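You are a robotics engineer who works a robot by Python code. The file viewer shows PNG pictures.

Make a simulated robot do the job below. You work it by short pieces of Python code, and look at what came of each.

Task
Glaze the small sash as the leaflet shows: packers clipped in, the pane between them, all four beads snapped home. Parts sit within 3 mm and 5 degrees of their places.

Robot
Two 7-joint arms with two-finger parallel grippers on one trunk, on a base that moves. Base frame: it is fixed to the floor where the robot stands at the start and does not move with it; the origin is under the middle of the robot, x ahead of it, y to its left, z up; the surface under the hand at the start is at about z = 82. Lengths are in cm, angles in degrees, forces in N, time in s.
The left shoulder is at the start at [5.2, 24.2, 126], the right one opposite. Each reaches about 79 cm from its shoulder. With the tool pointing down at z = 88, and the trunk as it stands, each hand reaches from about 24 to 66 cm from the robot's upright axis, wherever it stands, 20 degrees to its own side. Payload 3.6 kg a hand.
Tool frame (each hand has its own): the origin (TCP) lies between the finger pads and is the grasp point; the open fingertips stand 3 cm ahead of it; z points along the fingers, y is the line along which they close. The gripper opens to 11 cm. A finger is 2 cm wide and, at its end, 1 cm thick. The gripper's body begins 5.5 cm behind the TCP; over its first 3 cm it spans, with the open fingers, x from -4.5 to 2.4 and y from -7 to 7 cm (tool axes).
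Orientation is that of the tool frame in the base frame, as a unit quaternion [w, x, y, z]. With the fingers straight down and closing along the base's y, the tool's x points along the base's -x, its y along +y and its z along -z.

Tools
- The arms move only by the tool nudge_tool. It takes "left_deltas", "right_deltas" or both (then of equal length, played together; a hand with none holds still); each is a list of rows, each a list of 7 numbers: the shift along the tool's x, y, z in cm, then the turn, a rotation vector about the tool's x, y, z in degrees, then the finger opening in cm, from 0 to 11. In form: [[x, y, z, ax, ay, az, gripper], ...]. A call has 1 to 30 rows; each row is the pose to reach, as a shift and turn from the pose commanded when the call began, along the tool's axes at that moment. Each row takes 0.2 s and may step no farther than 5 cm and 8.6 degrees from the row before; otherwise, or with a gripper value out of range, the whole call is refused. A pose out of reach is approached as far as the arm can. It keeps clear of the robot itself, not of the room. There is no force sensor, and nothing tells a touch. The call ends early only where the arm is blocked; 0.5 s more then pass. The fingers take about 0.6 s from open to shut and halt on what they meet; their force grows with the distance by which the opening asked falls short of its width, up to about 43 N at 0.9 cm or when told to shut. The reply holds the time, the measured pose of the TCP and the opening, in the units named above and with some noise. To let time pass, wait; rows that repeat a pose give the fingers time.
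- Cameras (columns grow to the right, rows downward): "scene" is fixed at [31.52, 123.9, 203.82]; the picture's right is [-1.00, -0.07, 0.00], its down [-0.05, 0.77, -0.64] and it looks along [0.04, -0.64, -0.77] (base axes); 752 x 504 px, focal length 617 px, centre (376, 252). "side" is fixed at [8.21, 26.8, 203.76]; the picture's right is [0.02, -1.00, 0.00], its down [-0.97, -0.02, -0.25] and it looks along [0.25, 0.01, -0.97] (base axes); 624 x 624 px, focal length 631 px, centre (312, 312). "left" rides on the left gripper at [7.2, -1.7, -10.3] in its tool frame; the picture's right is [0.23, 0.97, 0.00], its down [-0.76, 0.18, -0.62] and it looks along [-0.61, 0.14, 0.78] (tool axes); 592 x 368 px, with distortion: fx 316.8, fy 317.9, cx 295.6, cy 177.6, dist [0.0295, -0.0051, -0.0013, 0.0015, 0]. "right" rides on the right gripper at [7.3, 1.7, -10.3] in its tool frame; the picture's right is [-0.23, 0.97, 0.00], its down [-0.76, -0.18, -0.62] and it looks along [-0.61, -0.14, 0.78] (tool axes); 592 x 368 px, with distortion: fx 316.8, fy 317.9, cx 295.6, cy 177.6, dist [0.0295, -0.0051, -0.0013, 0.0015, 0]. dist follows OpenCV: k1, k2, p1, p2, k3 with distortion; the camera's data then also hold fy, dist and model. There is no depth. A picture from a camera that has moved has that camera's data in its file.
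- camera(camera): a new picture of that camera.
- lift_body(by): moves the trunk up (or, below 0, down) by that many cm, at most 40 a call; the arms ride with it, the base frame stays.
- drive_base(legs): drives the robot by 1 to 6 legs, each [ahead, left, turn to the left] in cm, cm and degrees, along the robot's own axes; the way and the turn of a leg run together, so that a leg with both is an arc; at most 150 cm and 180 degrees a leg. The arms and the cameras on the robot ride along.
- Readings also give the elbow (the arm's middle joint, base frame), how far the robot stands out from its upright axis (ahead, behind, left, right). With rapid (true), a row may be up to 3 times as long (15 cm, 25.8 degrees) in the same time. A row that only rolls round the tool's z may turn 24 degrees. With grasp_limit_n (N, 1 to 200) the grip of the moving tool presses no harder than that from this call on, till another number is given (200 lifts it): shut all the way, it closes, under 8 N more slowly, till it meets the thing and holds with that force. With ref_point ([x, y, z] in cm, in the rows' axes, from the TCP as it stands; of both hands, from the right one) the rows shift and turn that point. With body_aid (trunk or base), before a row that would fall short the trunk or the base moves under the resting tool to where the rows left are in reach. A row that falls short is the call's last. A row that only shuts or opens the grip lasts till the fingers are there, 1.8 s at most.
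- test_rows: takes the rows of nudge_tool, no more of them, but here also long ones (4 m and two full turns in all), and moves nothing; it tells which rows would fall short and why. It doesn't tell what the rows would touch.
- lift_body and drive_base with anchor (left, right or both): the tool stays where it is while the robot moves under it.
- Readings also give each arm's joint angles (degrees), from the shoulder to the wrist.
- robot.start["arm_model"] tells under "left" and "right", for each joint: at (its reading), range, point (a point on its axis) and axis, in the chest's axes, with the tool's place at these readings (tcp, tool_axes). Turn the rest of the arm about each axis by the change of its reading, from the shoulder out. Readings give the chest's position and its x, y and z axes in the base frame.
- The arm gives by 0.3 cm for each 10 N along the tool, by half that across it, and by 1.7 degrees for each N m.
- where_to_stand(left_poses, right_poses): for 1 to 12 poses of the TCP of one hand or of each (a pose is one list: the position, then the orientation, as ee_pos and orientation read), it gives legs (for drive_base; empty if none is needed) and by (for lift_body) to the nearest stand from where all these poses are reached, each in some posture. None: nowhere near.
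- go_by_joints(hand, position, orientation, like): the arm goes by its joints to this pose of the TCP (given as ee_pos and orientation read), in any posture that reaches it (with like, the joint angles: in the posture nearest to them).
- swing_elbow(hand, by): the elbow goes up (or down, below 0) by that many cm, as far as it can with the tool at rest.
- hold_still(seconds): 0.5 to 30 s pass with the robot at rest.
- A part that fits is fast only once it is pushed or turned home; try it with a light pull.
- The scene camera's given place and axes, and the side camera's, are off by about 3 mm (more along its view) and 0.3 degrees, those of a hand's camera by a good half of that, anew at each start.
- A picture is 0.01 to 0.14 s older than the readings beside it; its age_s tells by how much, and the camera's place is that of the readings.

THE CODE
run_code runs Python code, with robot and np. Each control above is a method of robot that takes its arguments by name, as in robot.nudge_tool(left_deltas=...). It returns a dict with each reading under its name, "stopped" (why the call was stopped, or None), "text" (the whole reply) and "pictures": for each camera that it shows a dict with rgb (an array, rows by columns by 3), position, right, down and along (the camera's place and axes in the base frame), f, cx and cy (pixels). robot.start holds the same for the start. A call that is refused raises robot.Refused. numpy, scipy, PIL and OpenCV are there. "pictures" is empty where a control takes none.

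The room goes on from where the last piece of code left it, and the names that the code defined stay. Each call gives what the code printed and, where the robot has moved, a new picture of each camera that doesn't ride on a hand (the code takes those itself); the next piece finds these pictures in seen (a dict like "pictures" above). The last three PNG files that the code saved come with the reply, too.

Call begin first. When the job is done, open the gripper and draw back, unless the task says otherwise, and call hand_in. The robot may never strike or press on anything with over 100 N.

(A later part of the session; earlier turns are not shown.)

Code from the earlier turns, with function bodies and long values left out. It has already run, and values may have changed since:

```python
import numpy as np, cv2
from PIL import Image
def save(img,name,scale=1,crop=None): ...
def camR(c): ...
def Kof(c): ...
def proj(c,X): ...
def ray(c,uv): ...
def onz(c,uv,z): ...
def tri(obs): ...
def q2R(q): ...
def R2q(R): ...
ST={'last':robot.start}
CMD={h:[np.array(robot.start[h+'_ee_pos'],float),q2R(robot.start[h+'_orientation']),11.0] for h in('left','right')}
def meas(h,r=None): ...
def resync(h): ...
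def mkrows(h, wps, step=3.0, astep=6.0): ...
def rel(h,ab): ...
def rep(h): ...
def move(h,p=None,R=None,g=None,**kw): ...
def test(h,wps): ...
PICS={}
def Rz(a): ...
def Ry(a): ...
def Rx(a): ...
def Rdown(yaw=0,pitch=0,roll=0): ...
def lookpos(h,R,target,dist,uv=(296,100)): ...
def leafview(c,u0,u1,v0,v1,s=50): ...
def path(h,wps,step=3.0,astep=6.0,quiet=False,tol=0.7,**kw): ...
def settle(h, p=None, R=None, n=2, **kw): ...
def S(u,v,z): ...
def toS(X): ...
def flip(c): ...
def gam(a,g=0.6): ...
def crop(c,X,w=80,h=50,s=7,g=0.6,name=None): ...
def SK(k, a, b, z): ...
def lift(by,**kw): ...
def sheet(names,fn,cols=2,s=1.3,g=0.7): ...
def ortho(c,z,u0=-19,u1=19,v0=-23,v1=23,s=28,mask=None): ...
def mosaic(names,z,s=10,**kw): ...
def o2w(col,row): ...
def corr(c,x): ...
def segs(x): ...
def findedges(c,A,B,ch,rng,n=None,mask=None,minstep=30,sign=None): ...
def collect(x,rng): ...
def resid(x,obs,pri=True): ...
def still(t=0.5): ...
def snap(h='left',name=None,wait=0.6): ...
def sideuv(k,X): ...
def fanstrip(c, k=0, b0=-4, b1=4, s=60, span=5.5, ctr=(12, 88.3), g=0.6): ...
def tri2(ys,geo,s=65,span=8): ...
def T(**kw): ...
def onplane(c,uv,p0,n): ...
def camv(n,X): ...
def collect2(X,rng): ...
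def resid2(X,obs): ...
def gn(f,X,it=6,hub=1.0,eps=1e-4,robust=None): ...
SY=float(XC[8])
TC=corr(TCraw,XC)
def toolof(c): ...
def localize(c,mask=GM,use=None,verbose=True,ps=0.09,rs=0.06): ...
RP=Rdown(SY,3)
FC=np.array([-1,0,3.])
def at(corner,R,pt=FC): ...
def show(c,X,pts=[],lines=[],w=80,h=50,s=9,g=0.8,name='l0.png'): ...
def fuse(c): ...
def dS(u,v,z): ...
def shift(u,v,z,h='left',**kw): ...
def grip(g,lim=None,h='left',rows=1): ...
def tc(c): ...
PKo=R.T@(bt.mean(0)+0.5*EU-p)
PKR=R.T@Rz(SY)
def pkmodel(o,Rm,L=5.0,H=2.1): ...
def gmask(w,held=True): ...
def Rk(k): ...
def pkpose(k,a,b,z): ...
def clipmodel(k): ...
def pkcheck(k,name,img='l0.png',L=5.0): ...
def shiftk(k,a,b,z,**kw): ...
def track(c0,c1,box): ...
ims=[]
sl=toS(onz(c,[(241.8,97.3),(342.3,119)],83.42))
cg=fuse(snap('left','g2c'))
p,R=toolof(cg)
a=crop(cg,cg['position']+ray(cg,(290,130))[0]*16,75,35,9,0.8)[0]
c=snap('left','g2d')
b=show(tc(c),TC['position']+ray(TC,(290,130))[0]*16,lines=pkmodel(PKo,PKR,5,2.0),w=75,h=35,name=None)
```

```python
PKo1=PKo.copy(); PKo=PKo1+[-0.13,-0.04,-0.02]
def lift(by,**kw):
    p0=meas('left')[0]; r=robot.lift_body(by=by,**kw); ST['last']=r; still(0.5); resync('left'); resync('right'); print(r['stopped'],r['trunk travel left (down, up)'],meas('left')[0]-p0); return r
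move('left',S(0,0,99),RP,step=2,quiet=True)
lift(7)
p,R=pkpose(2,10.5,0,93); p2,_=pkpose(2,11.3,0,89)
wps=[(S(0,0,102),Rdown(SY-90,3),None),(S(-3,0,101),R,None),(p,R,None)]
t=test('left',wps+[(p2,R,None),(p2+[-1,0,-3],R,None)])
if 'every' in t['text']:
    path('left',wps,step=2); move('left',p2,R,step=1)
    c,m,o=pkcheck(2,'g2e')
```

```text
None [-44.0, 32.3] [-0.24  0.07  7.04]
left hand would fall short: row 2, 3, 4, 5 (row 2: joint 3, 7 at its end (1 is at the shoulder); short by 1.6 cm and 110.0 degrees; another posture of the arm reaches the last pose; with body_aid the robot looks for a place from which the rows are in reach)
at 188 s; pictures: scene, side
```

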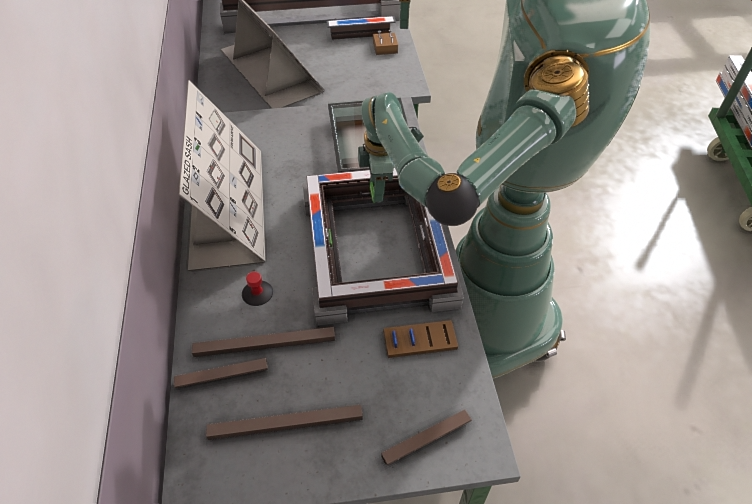

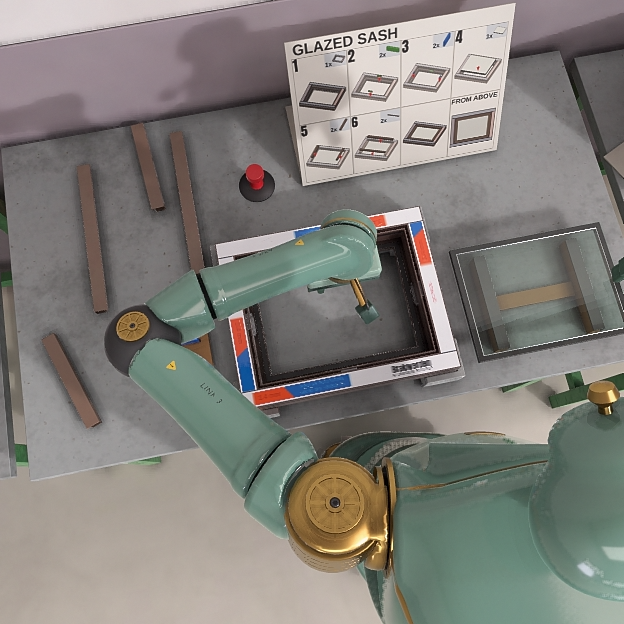

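```python
move('left',S(0,0,102),Rdown(SY-90,3),step=2)
wps=[(S(-3,0,101),R,None),(p,R,None)]
t=test('left',wps+[(p2,R,None),(p2+[-1,0,-3],R,None)])
if 'every' in t['text']:
    path('left',wps,step=2); move('left',p2,R,step=1)
    c,m,o=pkcheck(2,'g2e')
```

```text
left pos [ 38.73  22.64 102.19] err [ 0.06 -0.02  0.19] rot err [-0.19  0.07  0.12] w 4.89 j [65.2, 53.8, -78.4, 116.6, 103.1, -101.6, 15.7] stop None
every row is in reach
left pos [29.77 20.84 97.25] err [0.14 0.24 0.09] rot err [-0.1   0.06  0.05] w 4.89 j [52.4, 53.9, -79.3, 127.9, 93.9, -104.9, -62.3] stop None
left pos [28.91 20.5  93.15] err [ 0.06  0.08 -0.01] rot err [-0.1   0.06  0.05] w 4.89 j [47.0, 52.2, -80.6, 124.1, 85.6, -100.1, -65.4] stop None
loc [(1, 12), (16, 8), (17, 8)] dx [-0.05  0.14  0.16  0.01 -0.01  0.  ] res 0.17
packer at [11.18 -0.03 89.03] cmd [11.3 -0.  89. ] read [11.23 -0.05 89.01] rot [ 0.09 -0.2  -0.02] w 4.89
at 197 s; pictures: scene, side, l0.png
```

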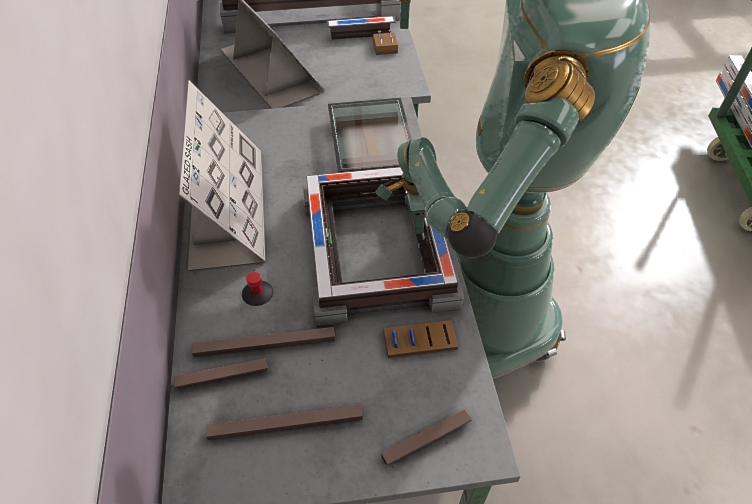

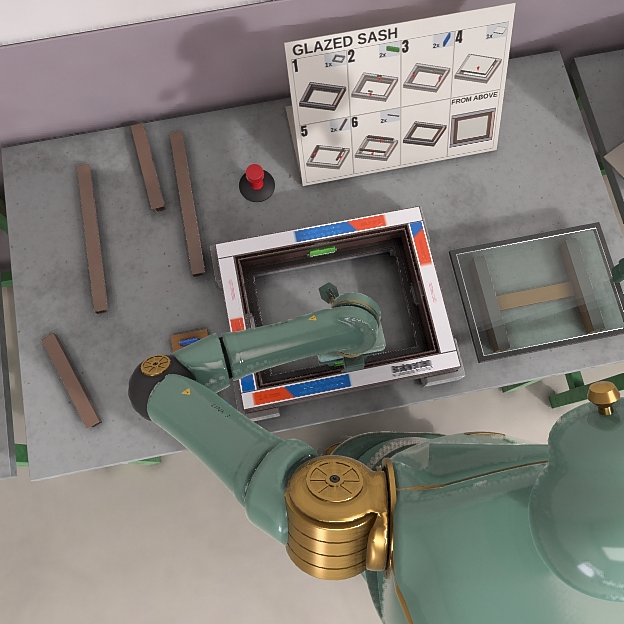

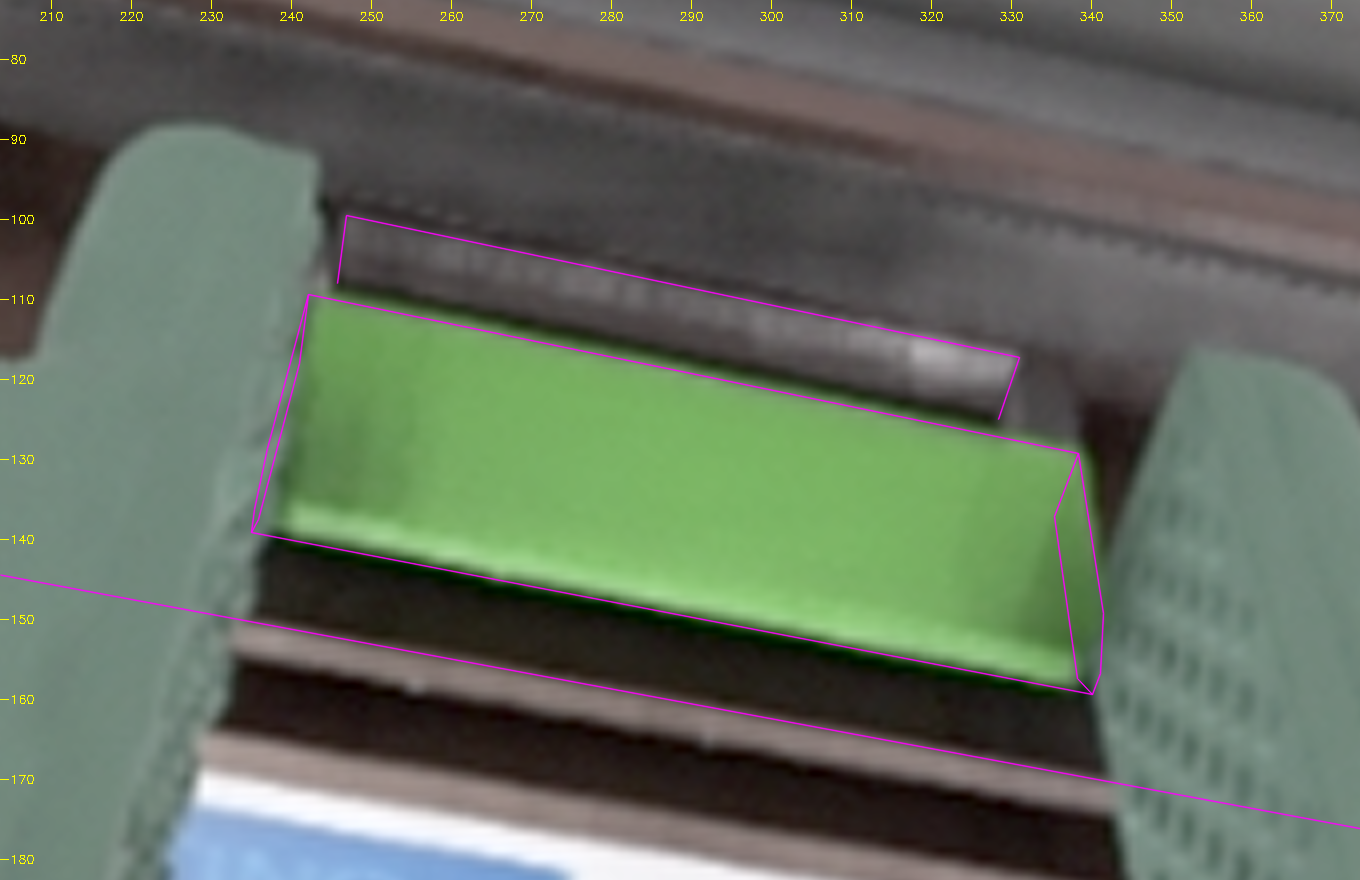

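```python
shiftk(2,0.7,0.02,-1.15,step=0.3)
c,m,o=pkcheck(2,'g2f')
```

```text
left pos [28.19 20.56 92.07] err [0.02 0.31 0.06] rot err [-0.1   0.06  0.05] w 4.89 j [45.2, 52.1, -81.2, 123.9, 82.8, -98.7, -65.6] stop None
loc [(1, 13), (16, 4), (17, 6)] dx [-0.09  0.08  0.11  0.01  0.    0.02] res 0.16
packer at [11.91 -0.16 87.92] cmd [12.    0.02 87.85] read [11.93 -0.27 87.94] rot [ 0.14 -0.21 -0.  ] w 4.89
at 199 s; pictures: scene, side, l0.png
```

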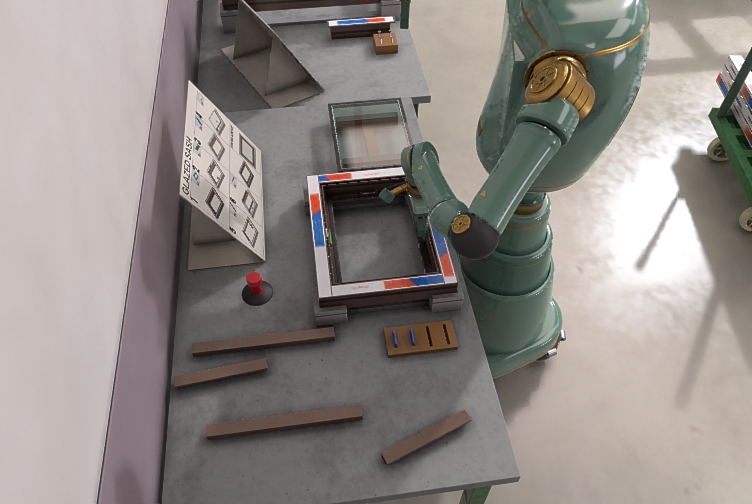

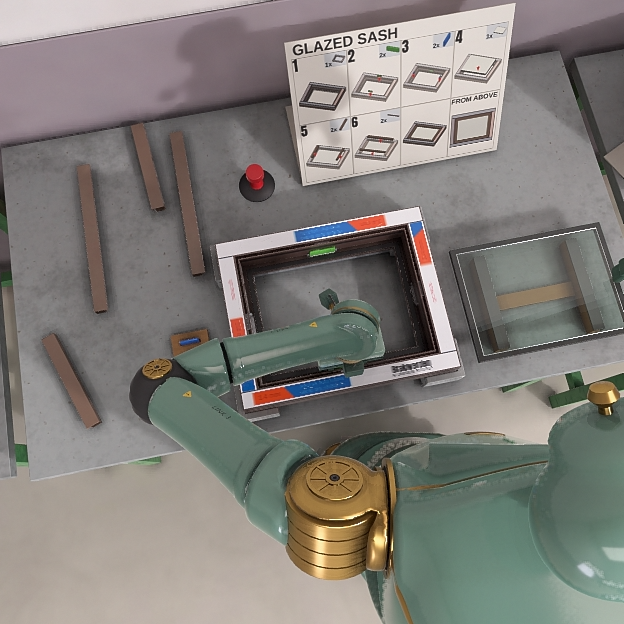

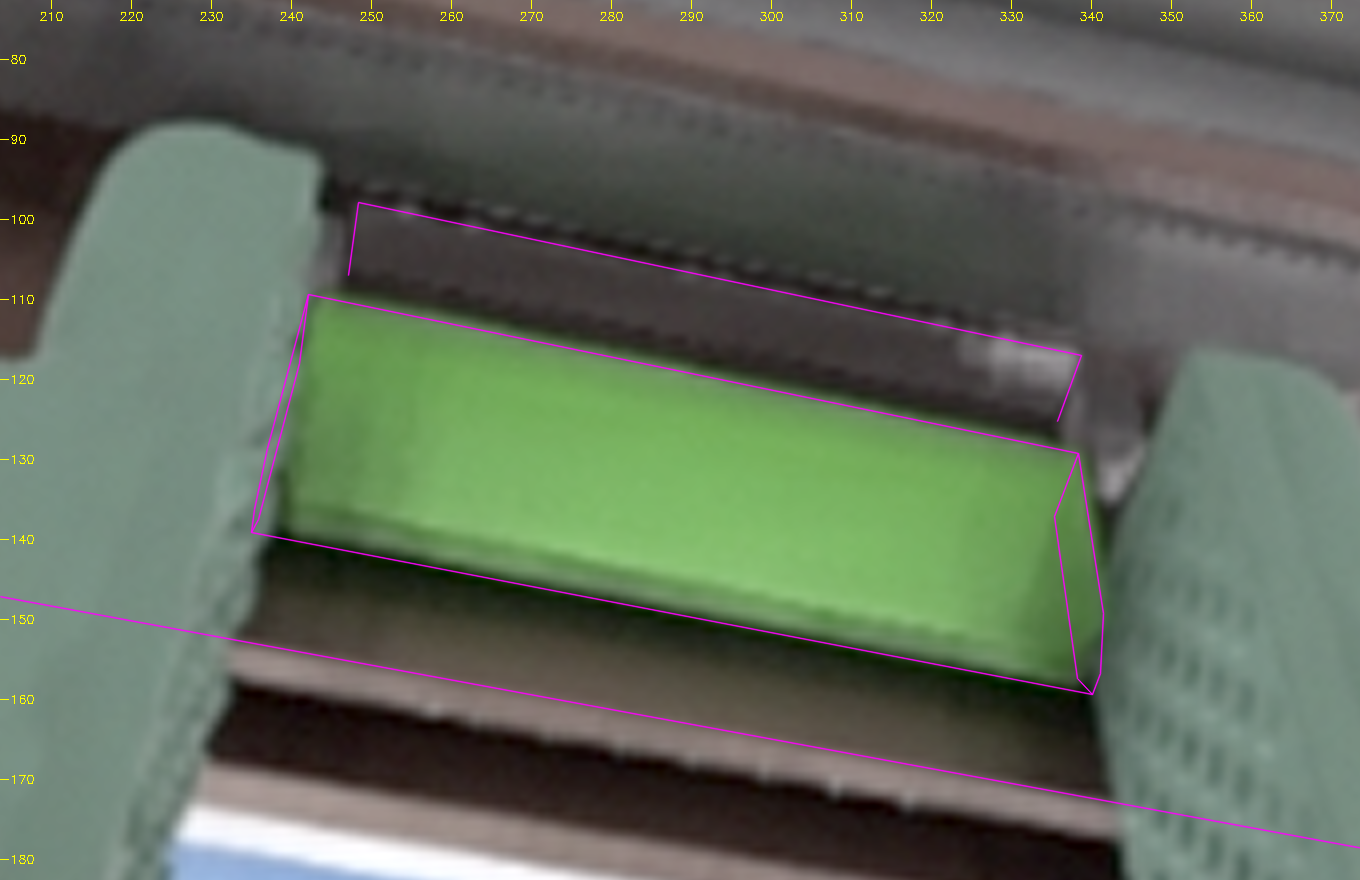

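```python
shiftk(2,0.07,0.12,-0.2,step=0.15,quiet=True)
c,m,o=pkcheck(2,'g2f2',img='l1.png')
shiftk(2,0,float(np.clip(-o[1]-0.03,-0.1,0.1))*0.7,-0.8,step=0.12)
c,m,o=pkcheck(2,'g2g')
```

```text
loc [(1, 12), (16, 1), (17, 5)] dx [-0.06  0.06  0.06  0.01  0.   -0.01] res 0.08
packer at [11.98  0.08 87.72] cmd [12.07  0.14 87.65] read [11.83  0.07 87.71] rot [-0.04  0.    0.01] w 4.89
left pos [28.23 20.33 91.21] err [0.12 0.14 0.2 ] rot err [-0.1   0.06 -0.07] w 4.89 j [44.2, 51.4, -81.5, 122.6, 81.2, -97.6, -66.2] stop None
loc [(1, 5), (17, 1)] dx [ 0.02  0.08 -0.    0.01 -0.    0.01] res 0.10
packer at [11.79 -0.02 86.98] cmd [12.07  0.07 86.85] read [11.93 -0.04 87.03] rot [ 0.1  -0.06 -0.03] w 4.89
at 203 s; pictures: scene, side, l1.png, l0.png
```

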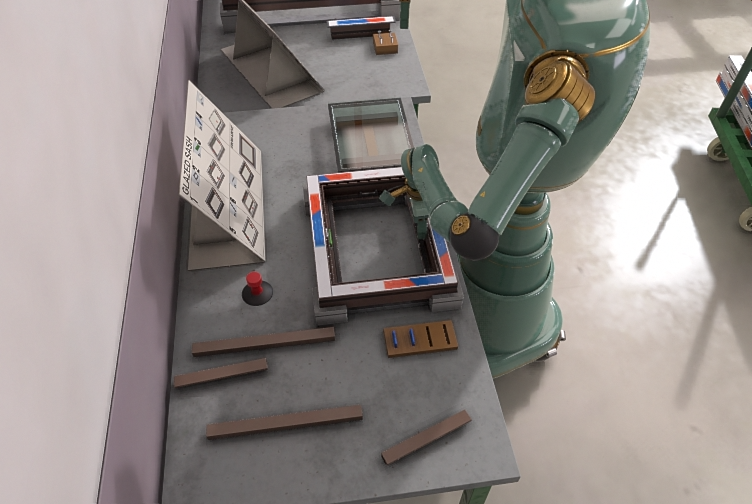

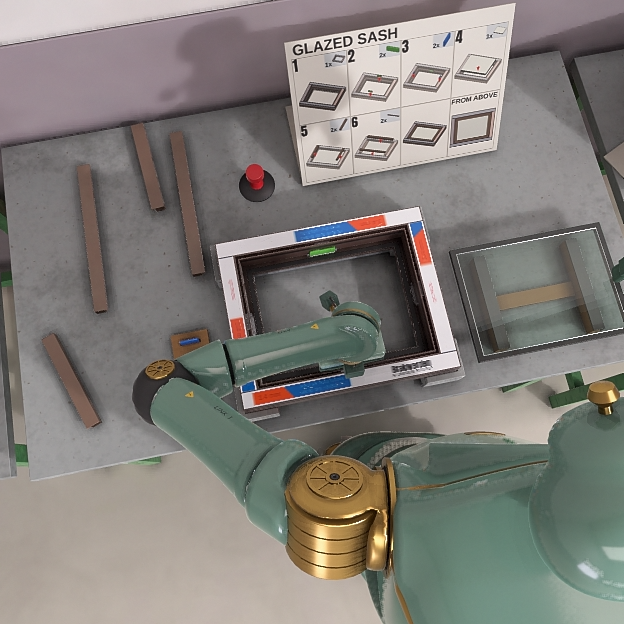

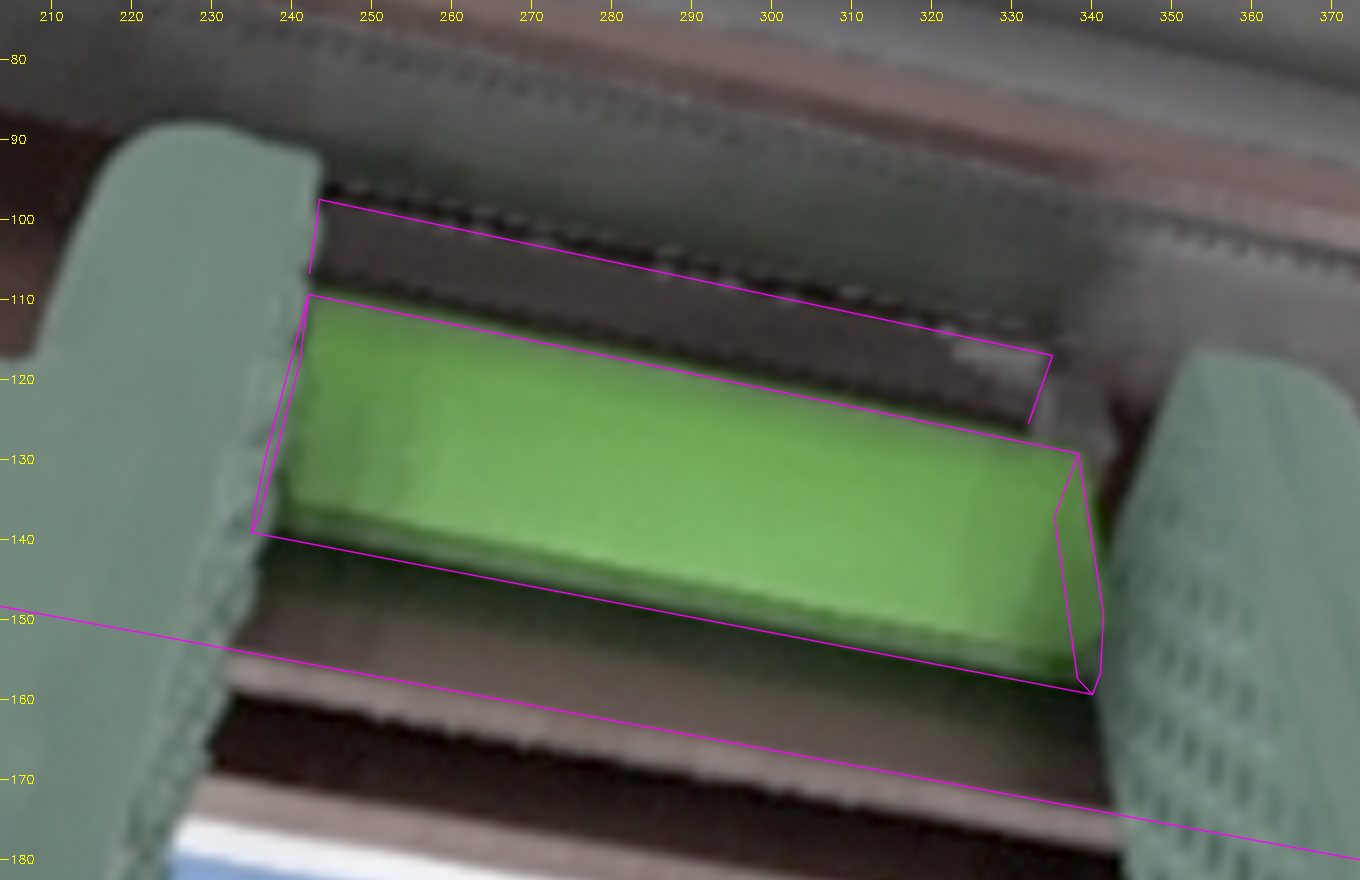

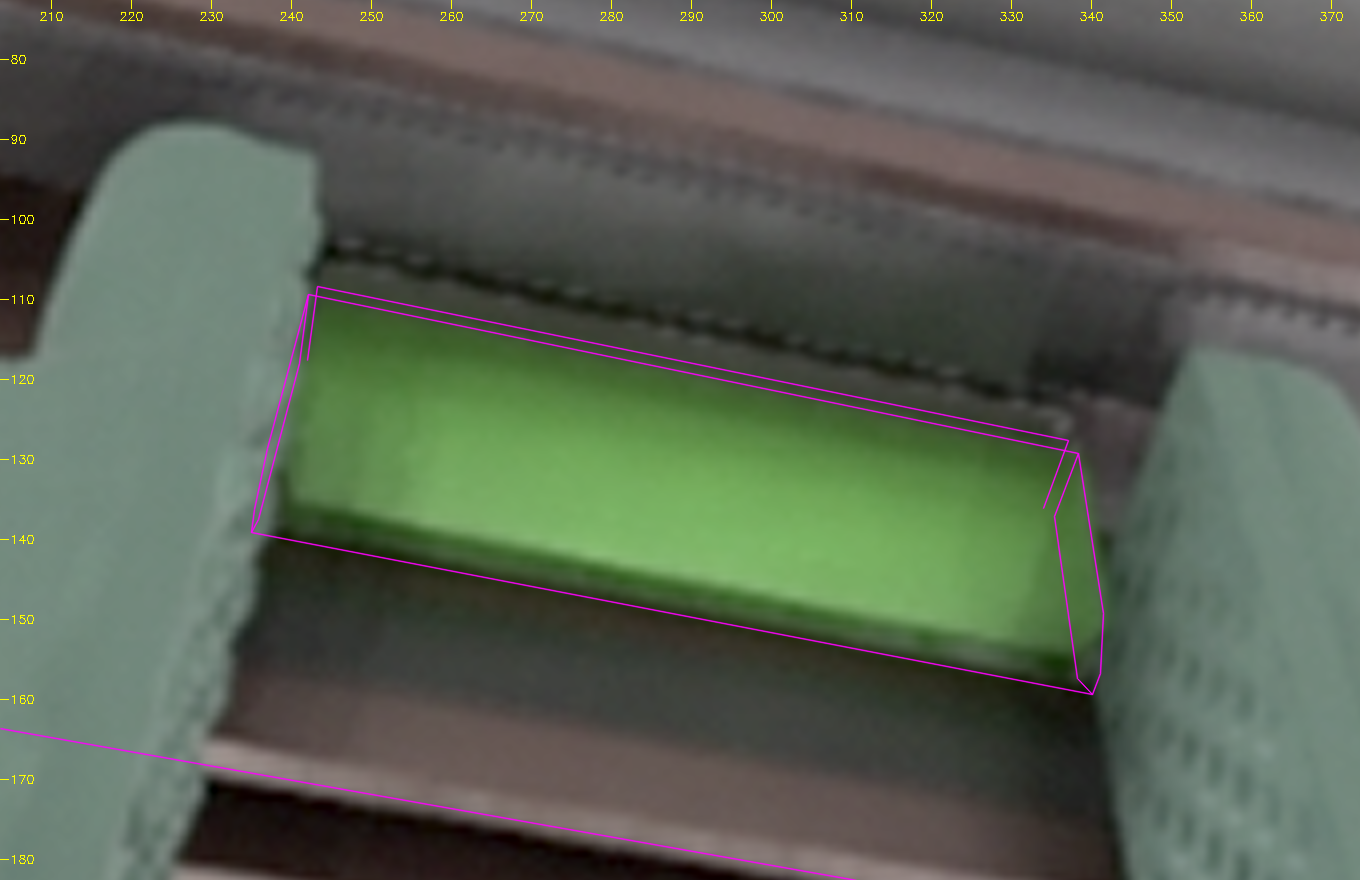

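```python
def presstest(k,name,zs,a=None,b=None,box=(440,40,585,170)):
    cur=sideuv(k,CMD['left'][0]+CMD['left'][1]@PKo); a=cur[0] if a is None else a; b=cur[1] if b is None else b
    ims=[]; c0=None
    for i,z in enumerate(zs):
        p,R=pkpose(k,a,b,z); move('left',p,R,step=0.12,quiet=True,tol=1.6)
        c=snap('left',name+str(i)); c0=c0 or c
        print('cmd',z,'read',sideuv(k,meas('left')[0]+R@PKo),'cam',sideuv(k,toolof(c)[0]+R@PKo),'shift px',track(c0,c,box),'w',ST['last']['left_width'])
        ims.append(crop(c,c['position']+ray(c,(290,128))[0]*16,65,32,6,0.6)[0])
    while len(ims)%2: ims.append(np.zeros_like(ims[0]))
    Image.fromarray(np.vstack([np.hstack(ims[i:i+2]) for i in range(0,len(ims),2)])).save('l0.png')
presstest(2,'g2h',[86.65,86.35,86.1,86.7,87.05,86.7])
```

```text
cmd 86.65 read [11.88 -0.01 86.84] cam [11.88  0.03 86.87] shift px [0. 0.] w 4.89
cmd 86.35 read [11.88 -0.02 86.84] cam [11.9  0.  86.7] shift px [-0.07  0.28] w 4.89
cmd 86.1 read [11.88 -0.02 86.82] cam [11.9   0.01 86.68] shift px [0.07 0.21] w 4.89
cmd 86.7 read [11.86 -0.04 86.82] cam [11.9  -0.   86.68] shift px [0.06 0.38] w 4.89
cmd 87.05 read [11.99 -0.02 87.07] cam [11.9   0.08 87.08] shift px [-1.62 -2.56] w 4.89
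cmd 86.7 read [11.91  0.1  86.94] cam [11.83  0.   86.92] shift px [-0.17 -0.56] w 4.89
at 211 s; pictures: scene, side, l0.png
```

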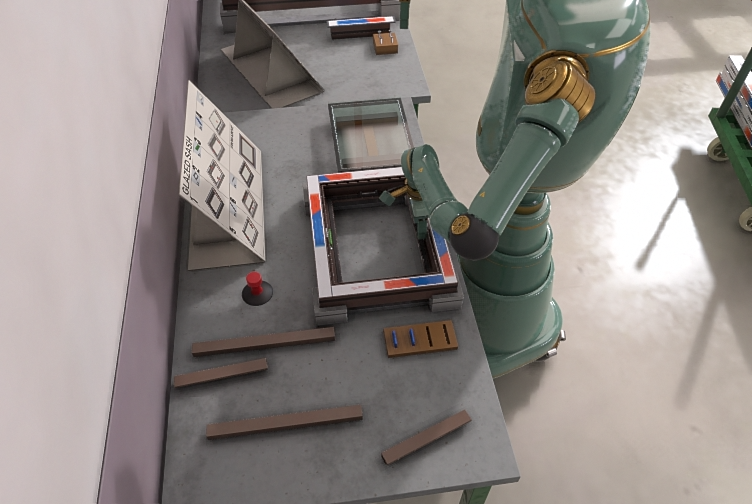

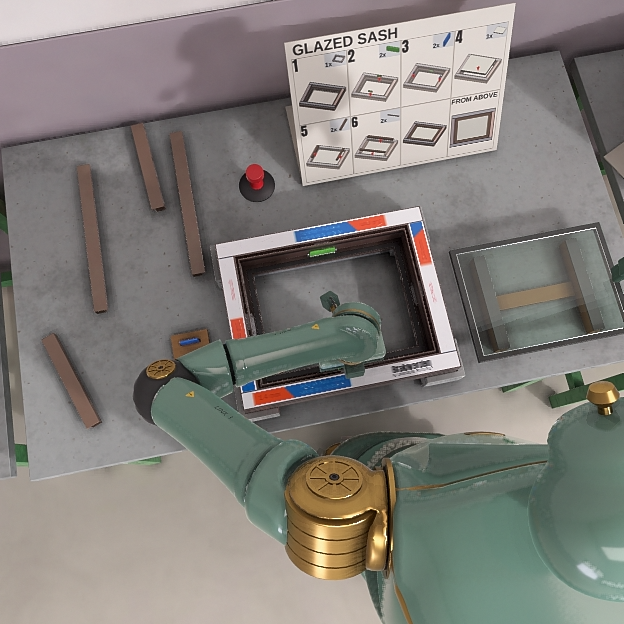

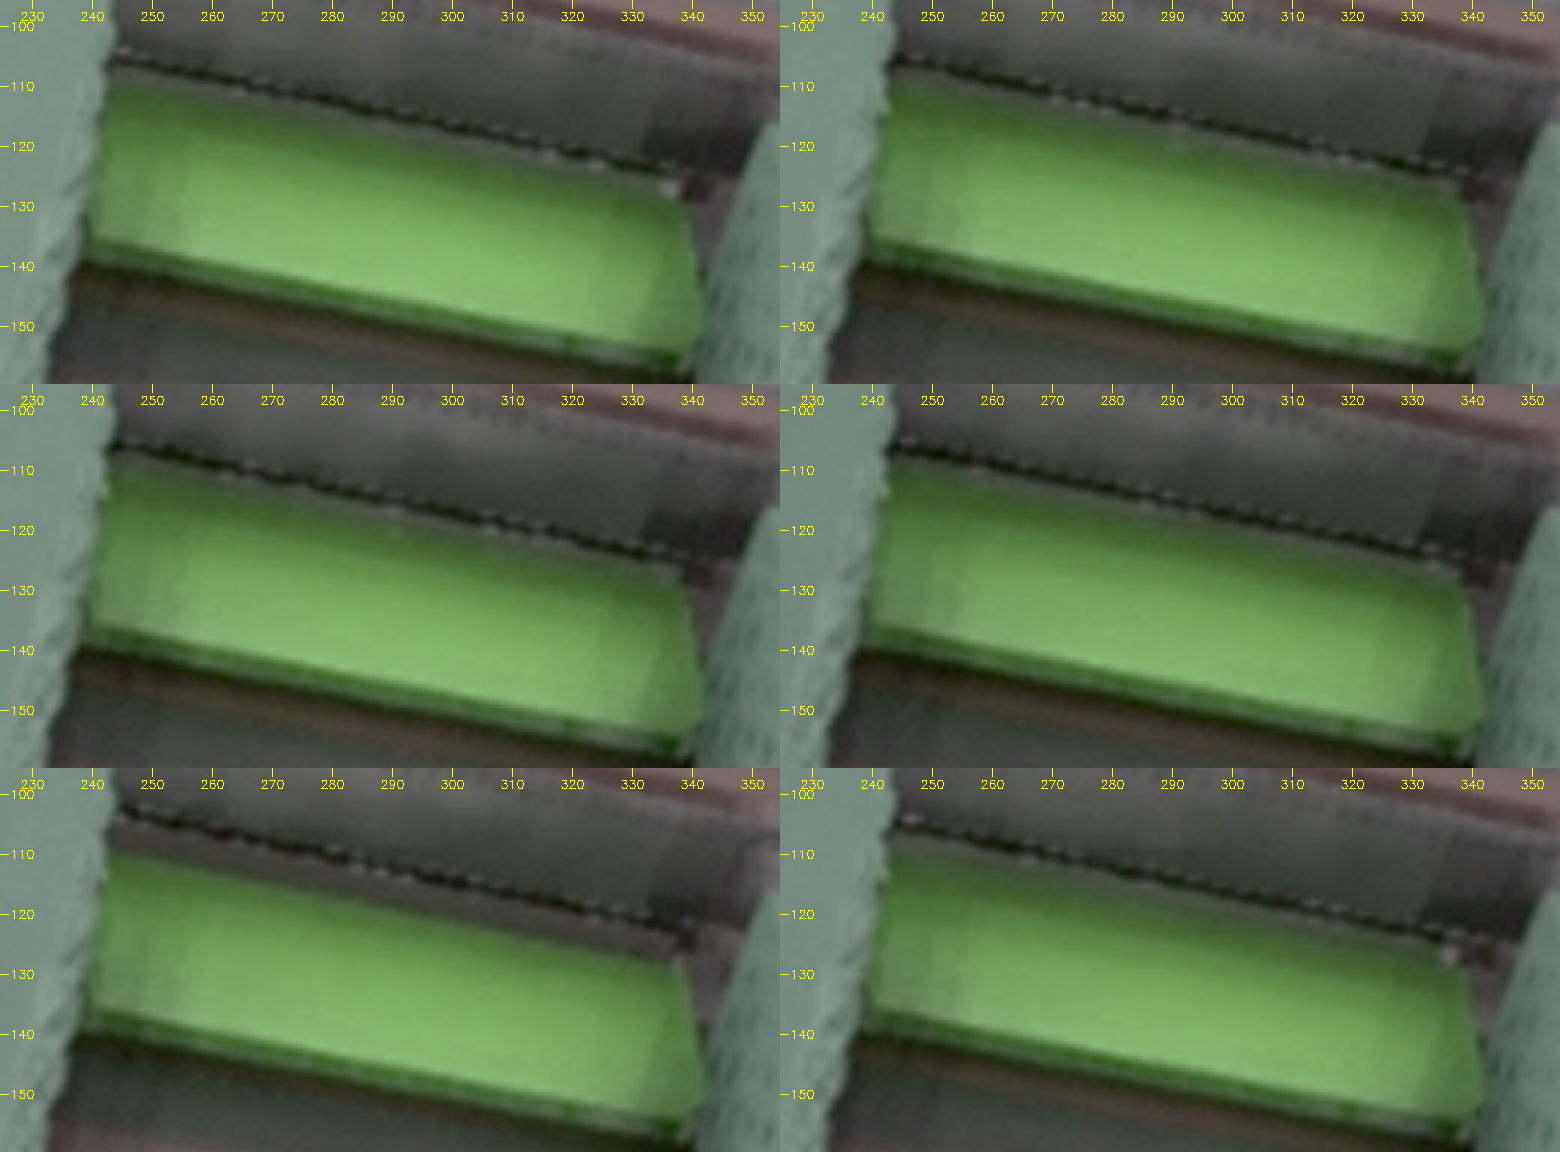

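```python
grip(0,30)
presstest(2,'g2i',[86.6,86.1,85.85,86.7,87.05,86.7])
```

```text
width 4.88 None
cmd 86.6 read [11.99  0.05 86.87] cam [11.83 -0.01 86.87] shift px [0. 0.] w 4.88
cmd 86.1 read [11.99  0.06 86.85] cam [11.97  0.05 86.88] shift px [0.62 0.34] w 4.9
cmd 85.85 read [12.01  0.01 86.7 ] cam [11.77  0.1  86.59] shift px [2.65 1.87] w 4.89
cmd 86.7 read [12.13  0.02 86.67] cam [11.89  0.11 86.71] shift px [1.29 1.2 ] w 4.89
cmd 87.05 read [11.94  0.04 87.06] cam [11.84  0.14 87.22] shift px [-3.31 -3.41] w 4.89
cmd 86.7 read [12.    0.07 86.75] cam [11.86  0.18 86.85] shift px [-0.14 -0.09] w 4.89
at 221 s; pictures: scene, side, l0.png
```

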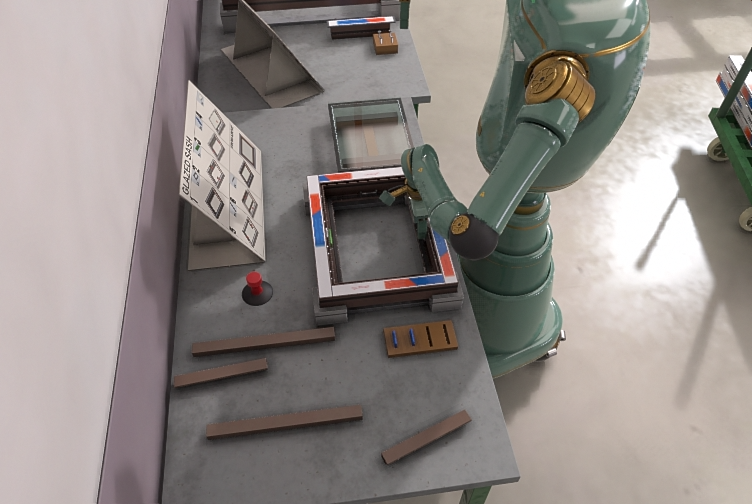

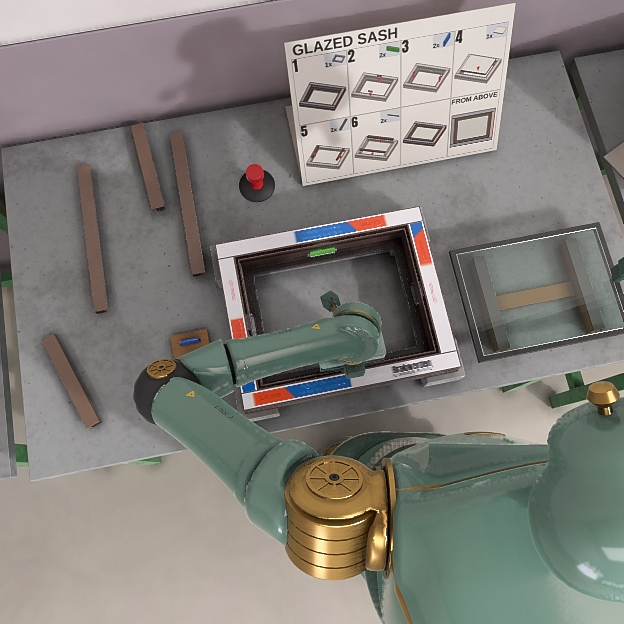

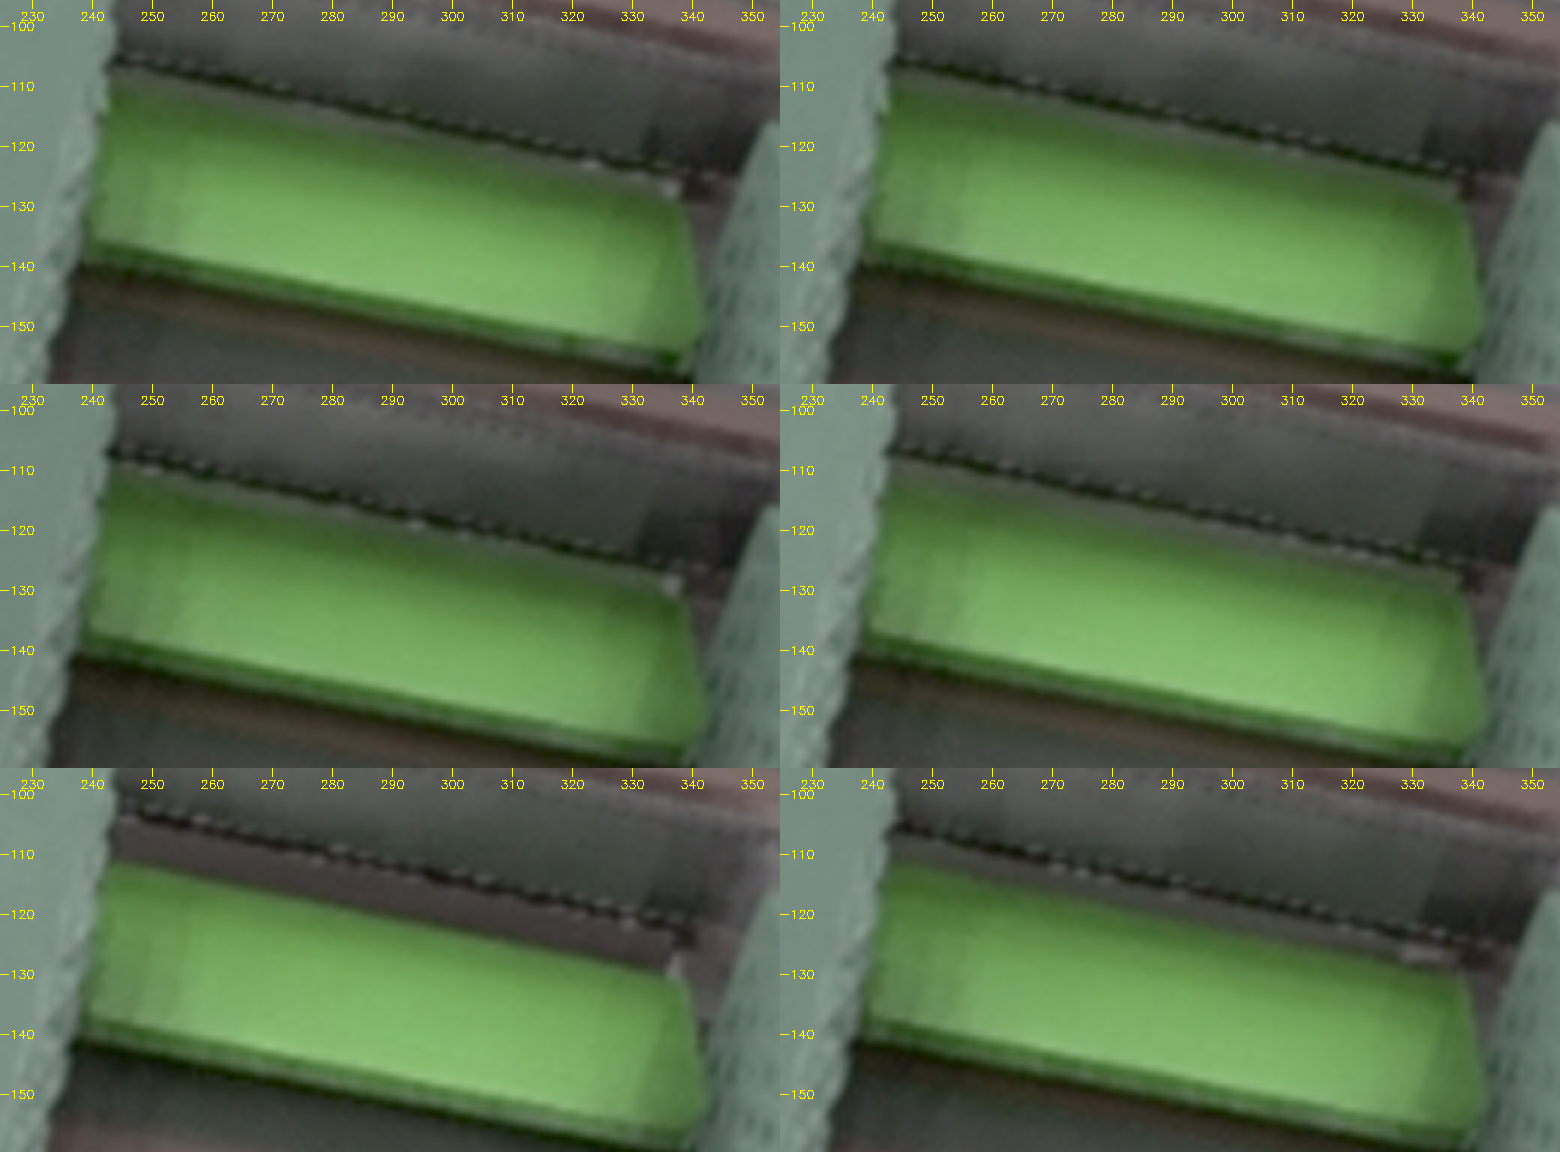

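```python
grip(0,200)
presstest(2,'g2j',[86.5,85.9,85.6,86.5,86.9,86.55],a=12.12,b=0.05)
```

```text
width 4.86 None
cmd 86.5 read [11.9  -0.01 86.77] cam [11.94  0.08 86.71] shift px [0. 0.] w 4.86
cmd 85.9 read [11.89  0.   86.73] cam [12.09  0.11 86.6 ] shift px [1.1  0.61] w 4.86
cmd 85.6 read [11.9   0.   86.72] cam [12.1   0.11 86.6 ] shift px [0.83 0.48] w 4.86
cmd 86.5 read [11.91 -0.03 86.74] cam [12.01 -0.04 86.69] shift px [0.36 0.25] w 4.86
cmd 86.9 read [11.99  0.1  87.07] cam [12.04  0.08 87.05] shift px [-3.03 -3.29] w 4.86
cmd 86.55 read [11.97  0.1  86.85] cam [11.99  0.15 86.82] shift px [ 0.05 -0.47] w 4.86
at 232 s; pictures: scene, side, l0.png
```

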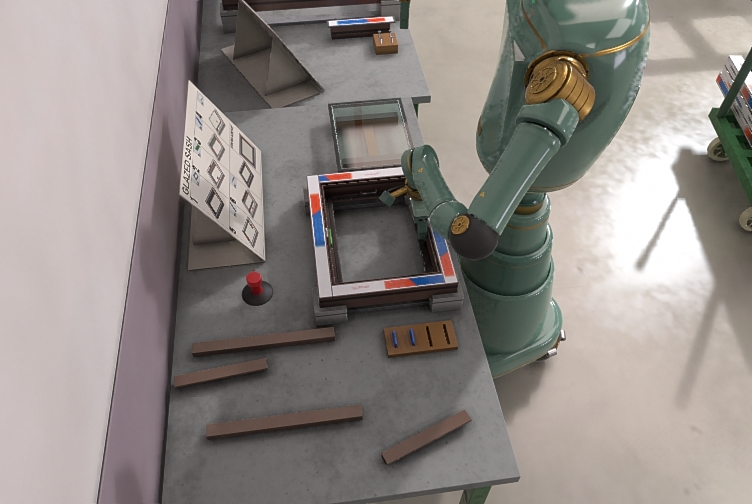

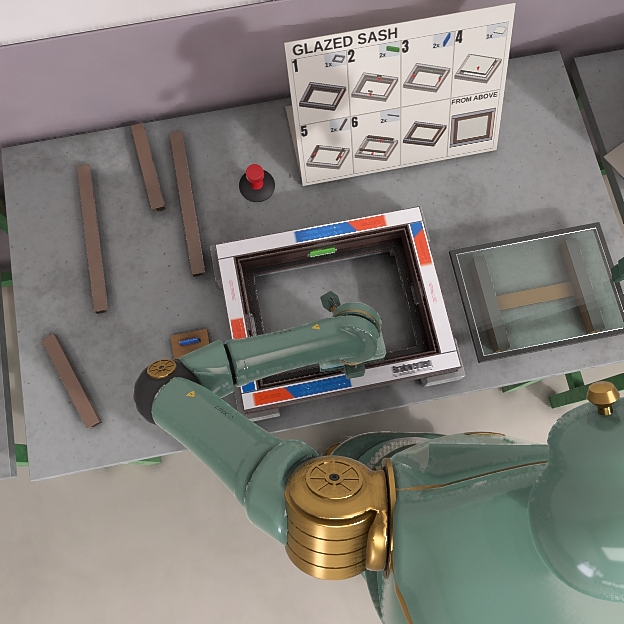

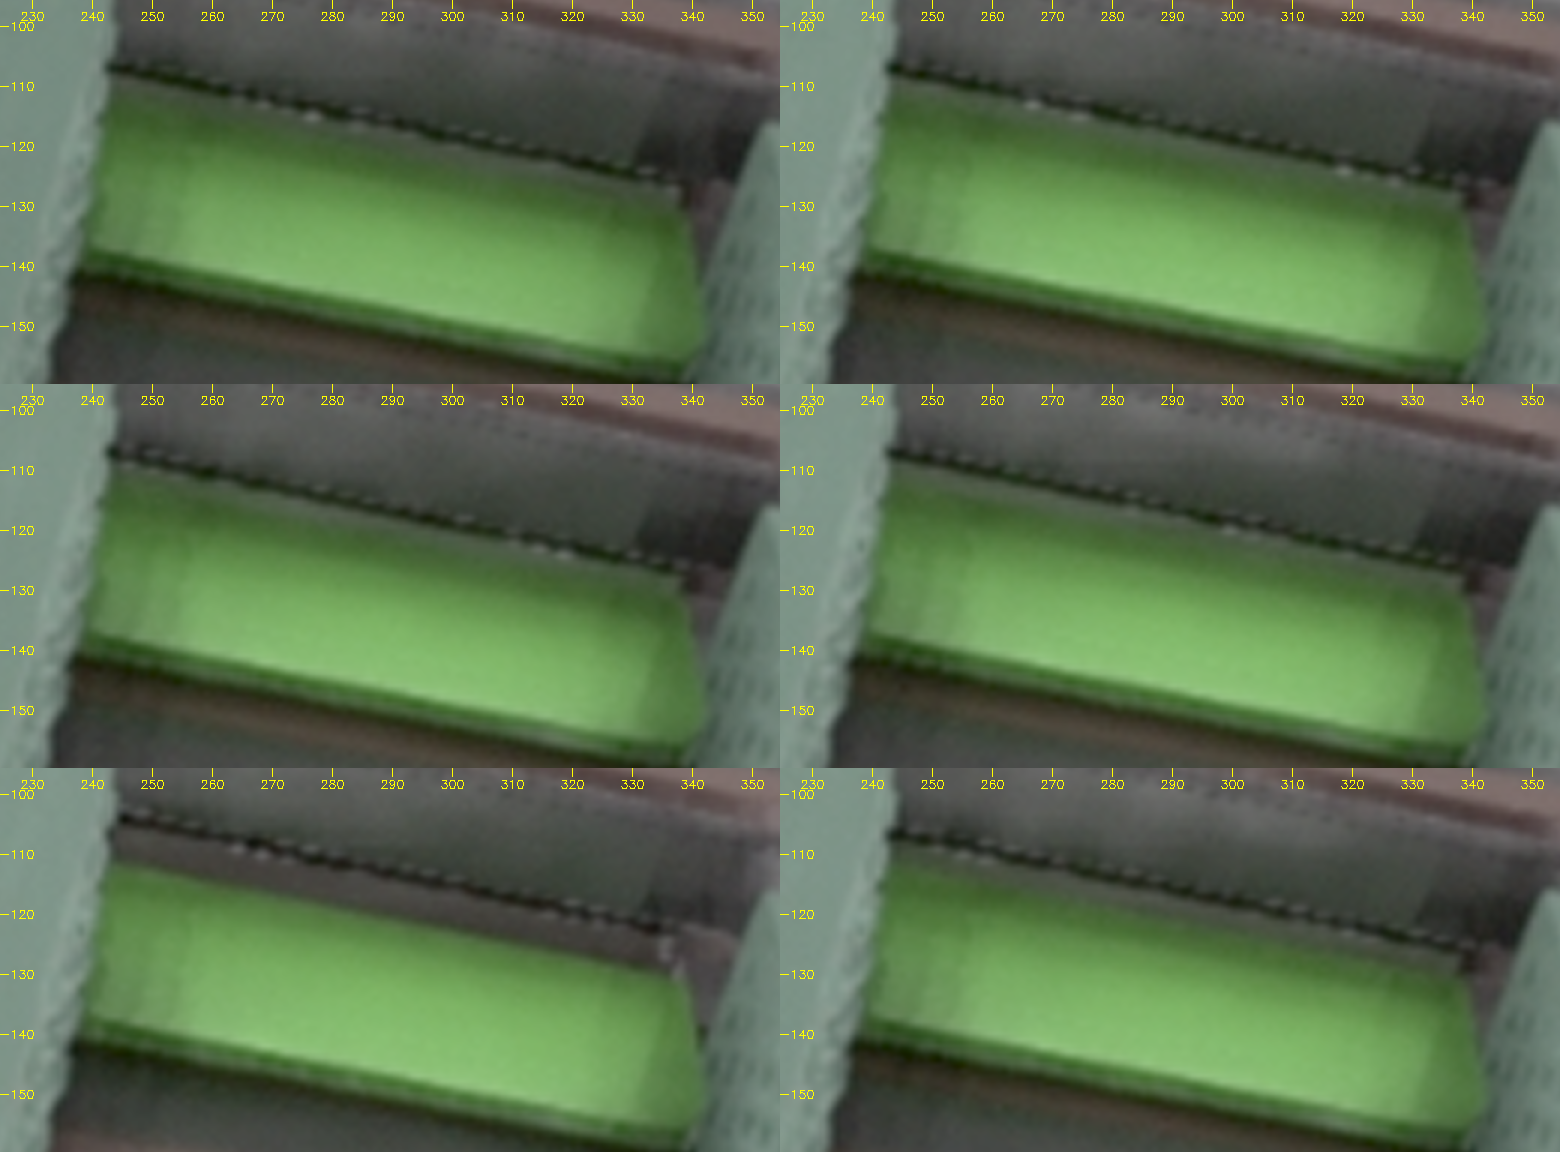

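```python
presstest(2,'g2k',[86.48,86.6,86.68,86.76,86.5,85.9,86.5,86.6,86.68,86.76],a=12.1,b=0.05)
```

```text
cmd 86.48 read [11.98 -0.12 86.7 ] cam [11.84  0.12 86.73] shift px [0. 0.] w 4.86
cmd 86.6 read [11.96 -0.08 86.86] cam [11.96  0.05 86.65] shift px [-1.1 -0.1] w 4.86
cmd 86.68 read [12.04  0.04 86.82] cam [11.95  0.1  86.76] shift px [-1.57 -1.33] w 4.86
cmd 86.76 read [11.97 -0.   86.87] cam [11.92  0.1  86.81] shift px [-2.34 -1.71] w 4.86
cmd 86.5 read [11.92 -0.04 86.74] cam [11.87  0.02 86.72] shift px [-0.54 -0.08] w 4.86
cmd 85.9 read [11.95  0.11 86.67] cam [11.89  0.03 86.67] shift px [0.11 0.29] w 4.86
cmd 86.5 read [11.97  0.11 86.68] cam [11.9   0.03 86.69] shift px [0.09 0.44] w 4.86
cmd 86.6 read [11.96  0.11 86.69] cam [11.92  0.04 86.66] shift px [0.19 0.24] w 4.86
cmd 86.68 read [11.98  0.11 86.72] cam [11.96 -0.   86.75] shift px [-0.05  0.06] w 4.86
cmd 86.76 read [12.01  0.04 86.8 ] cam [11.93  0.11 86.65] shift px [ 0.19 -0.14] w 4.86
at 243 s; pictures: scene, side, l0.png
```

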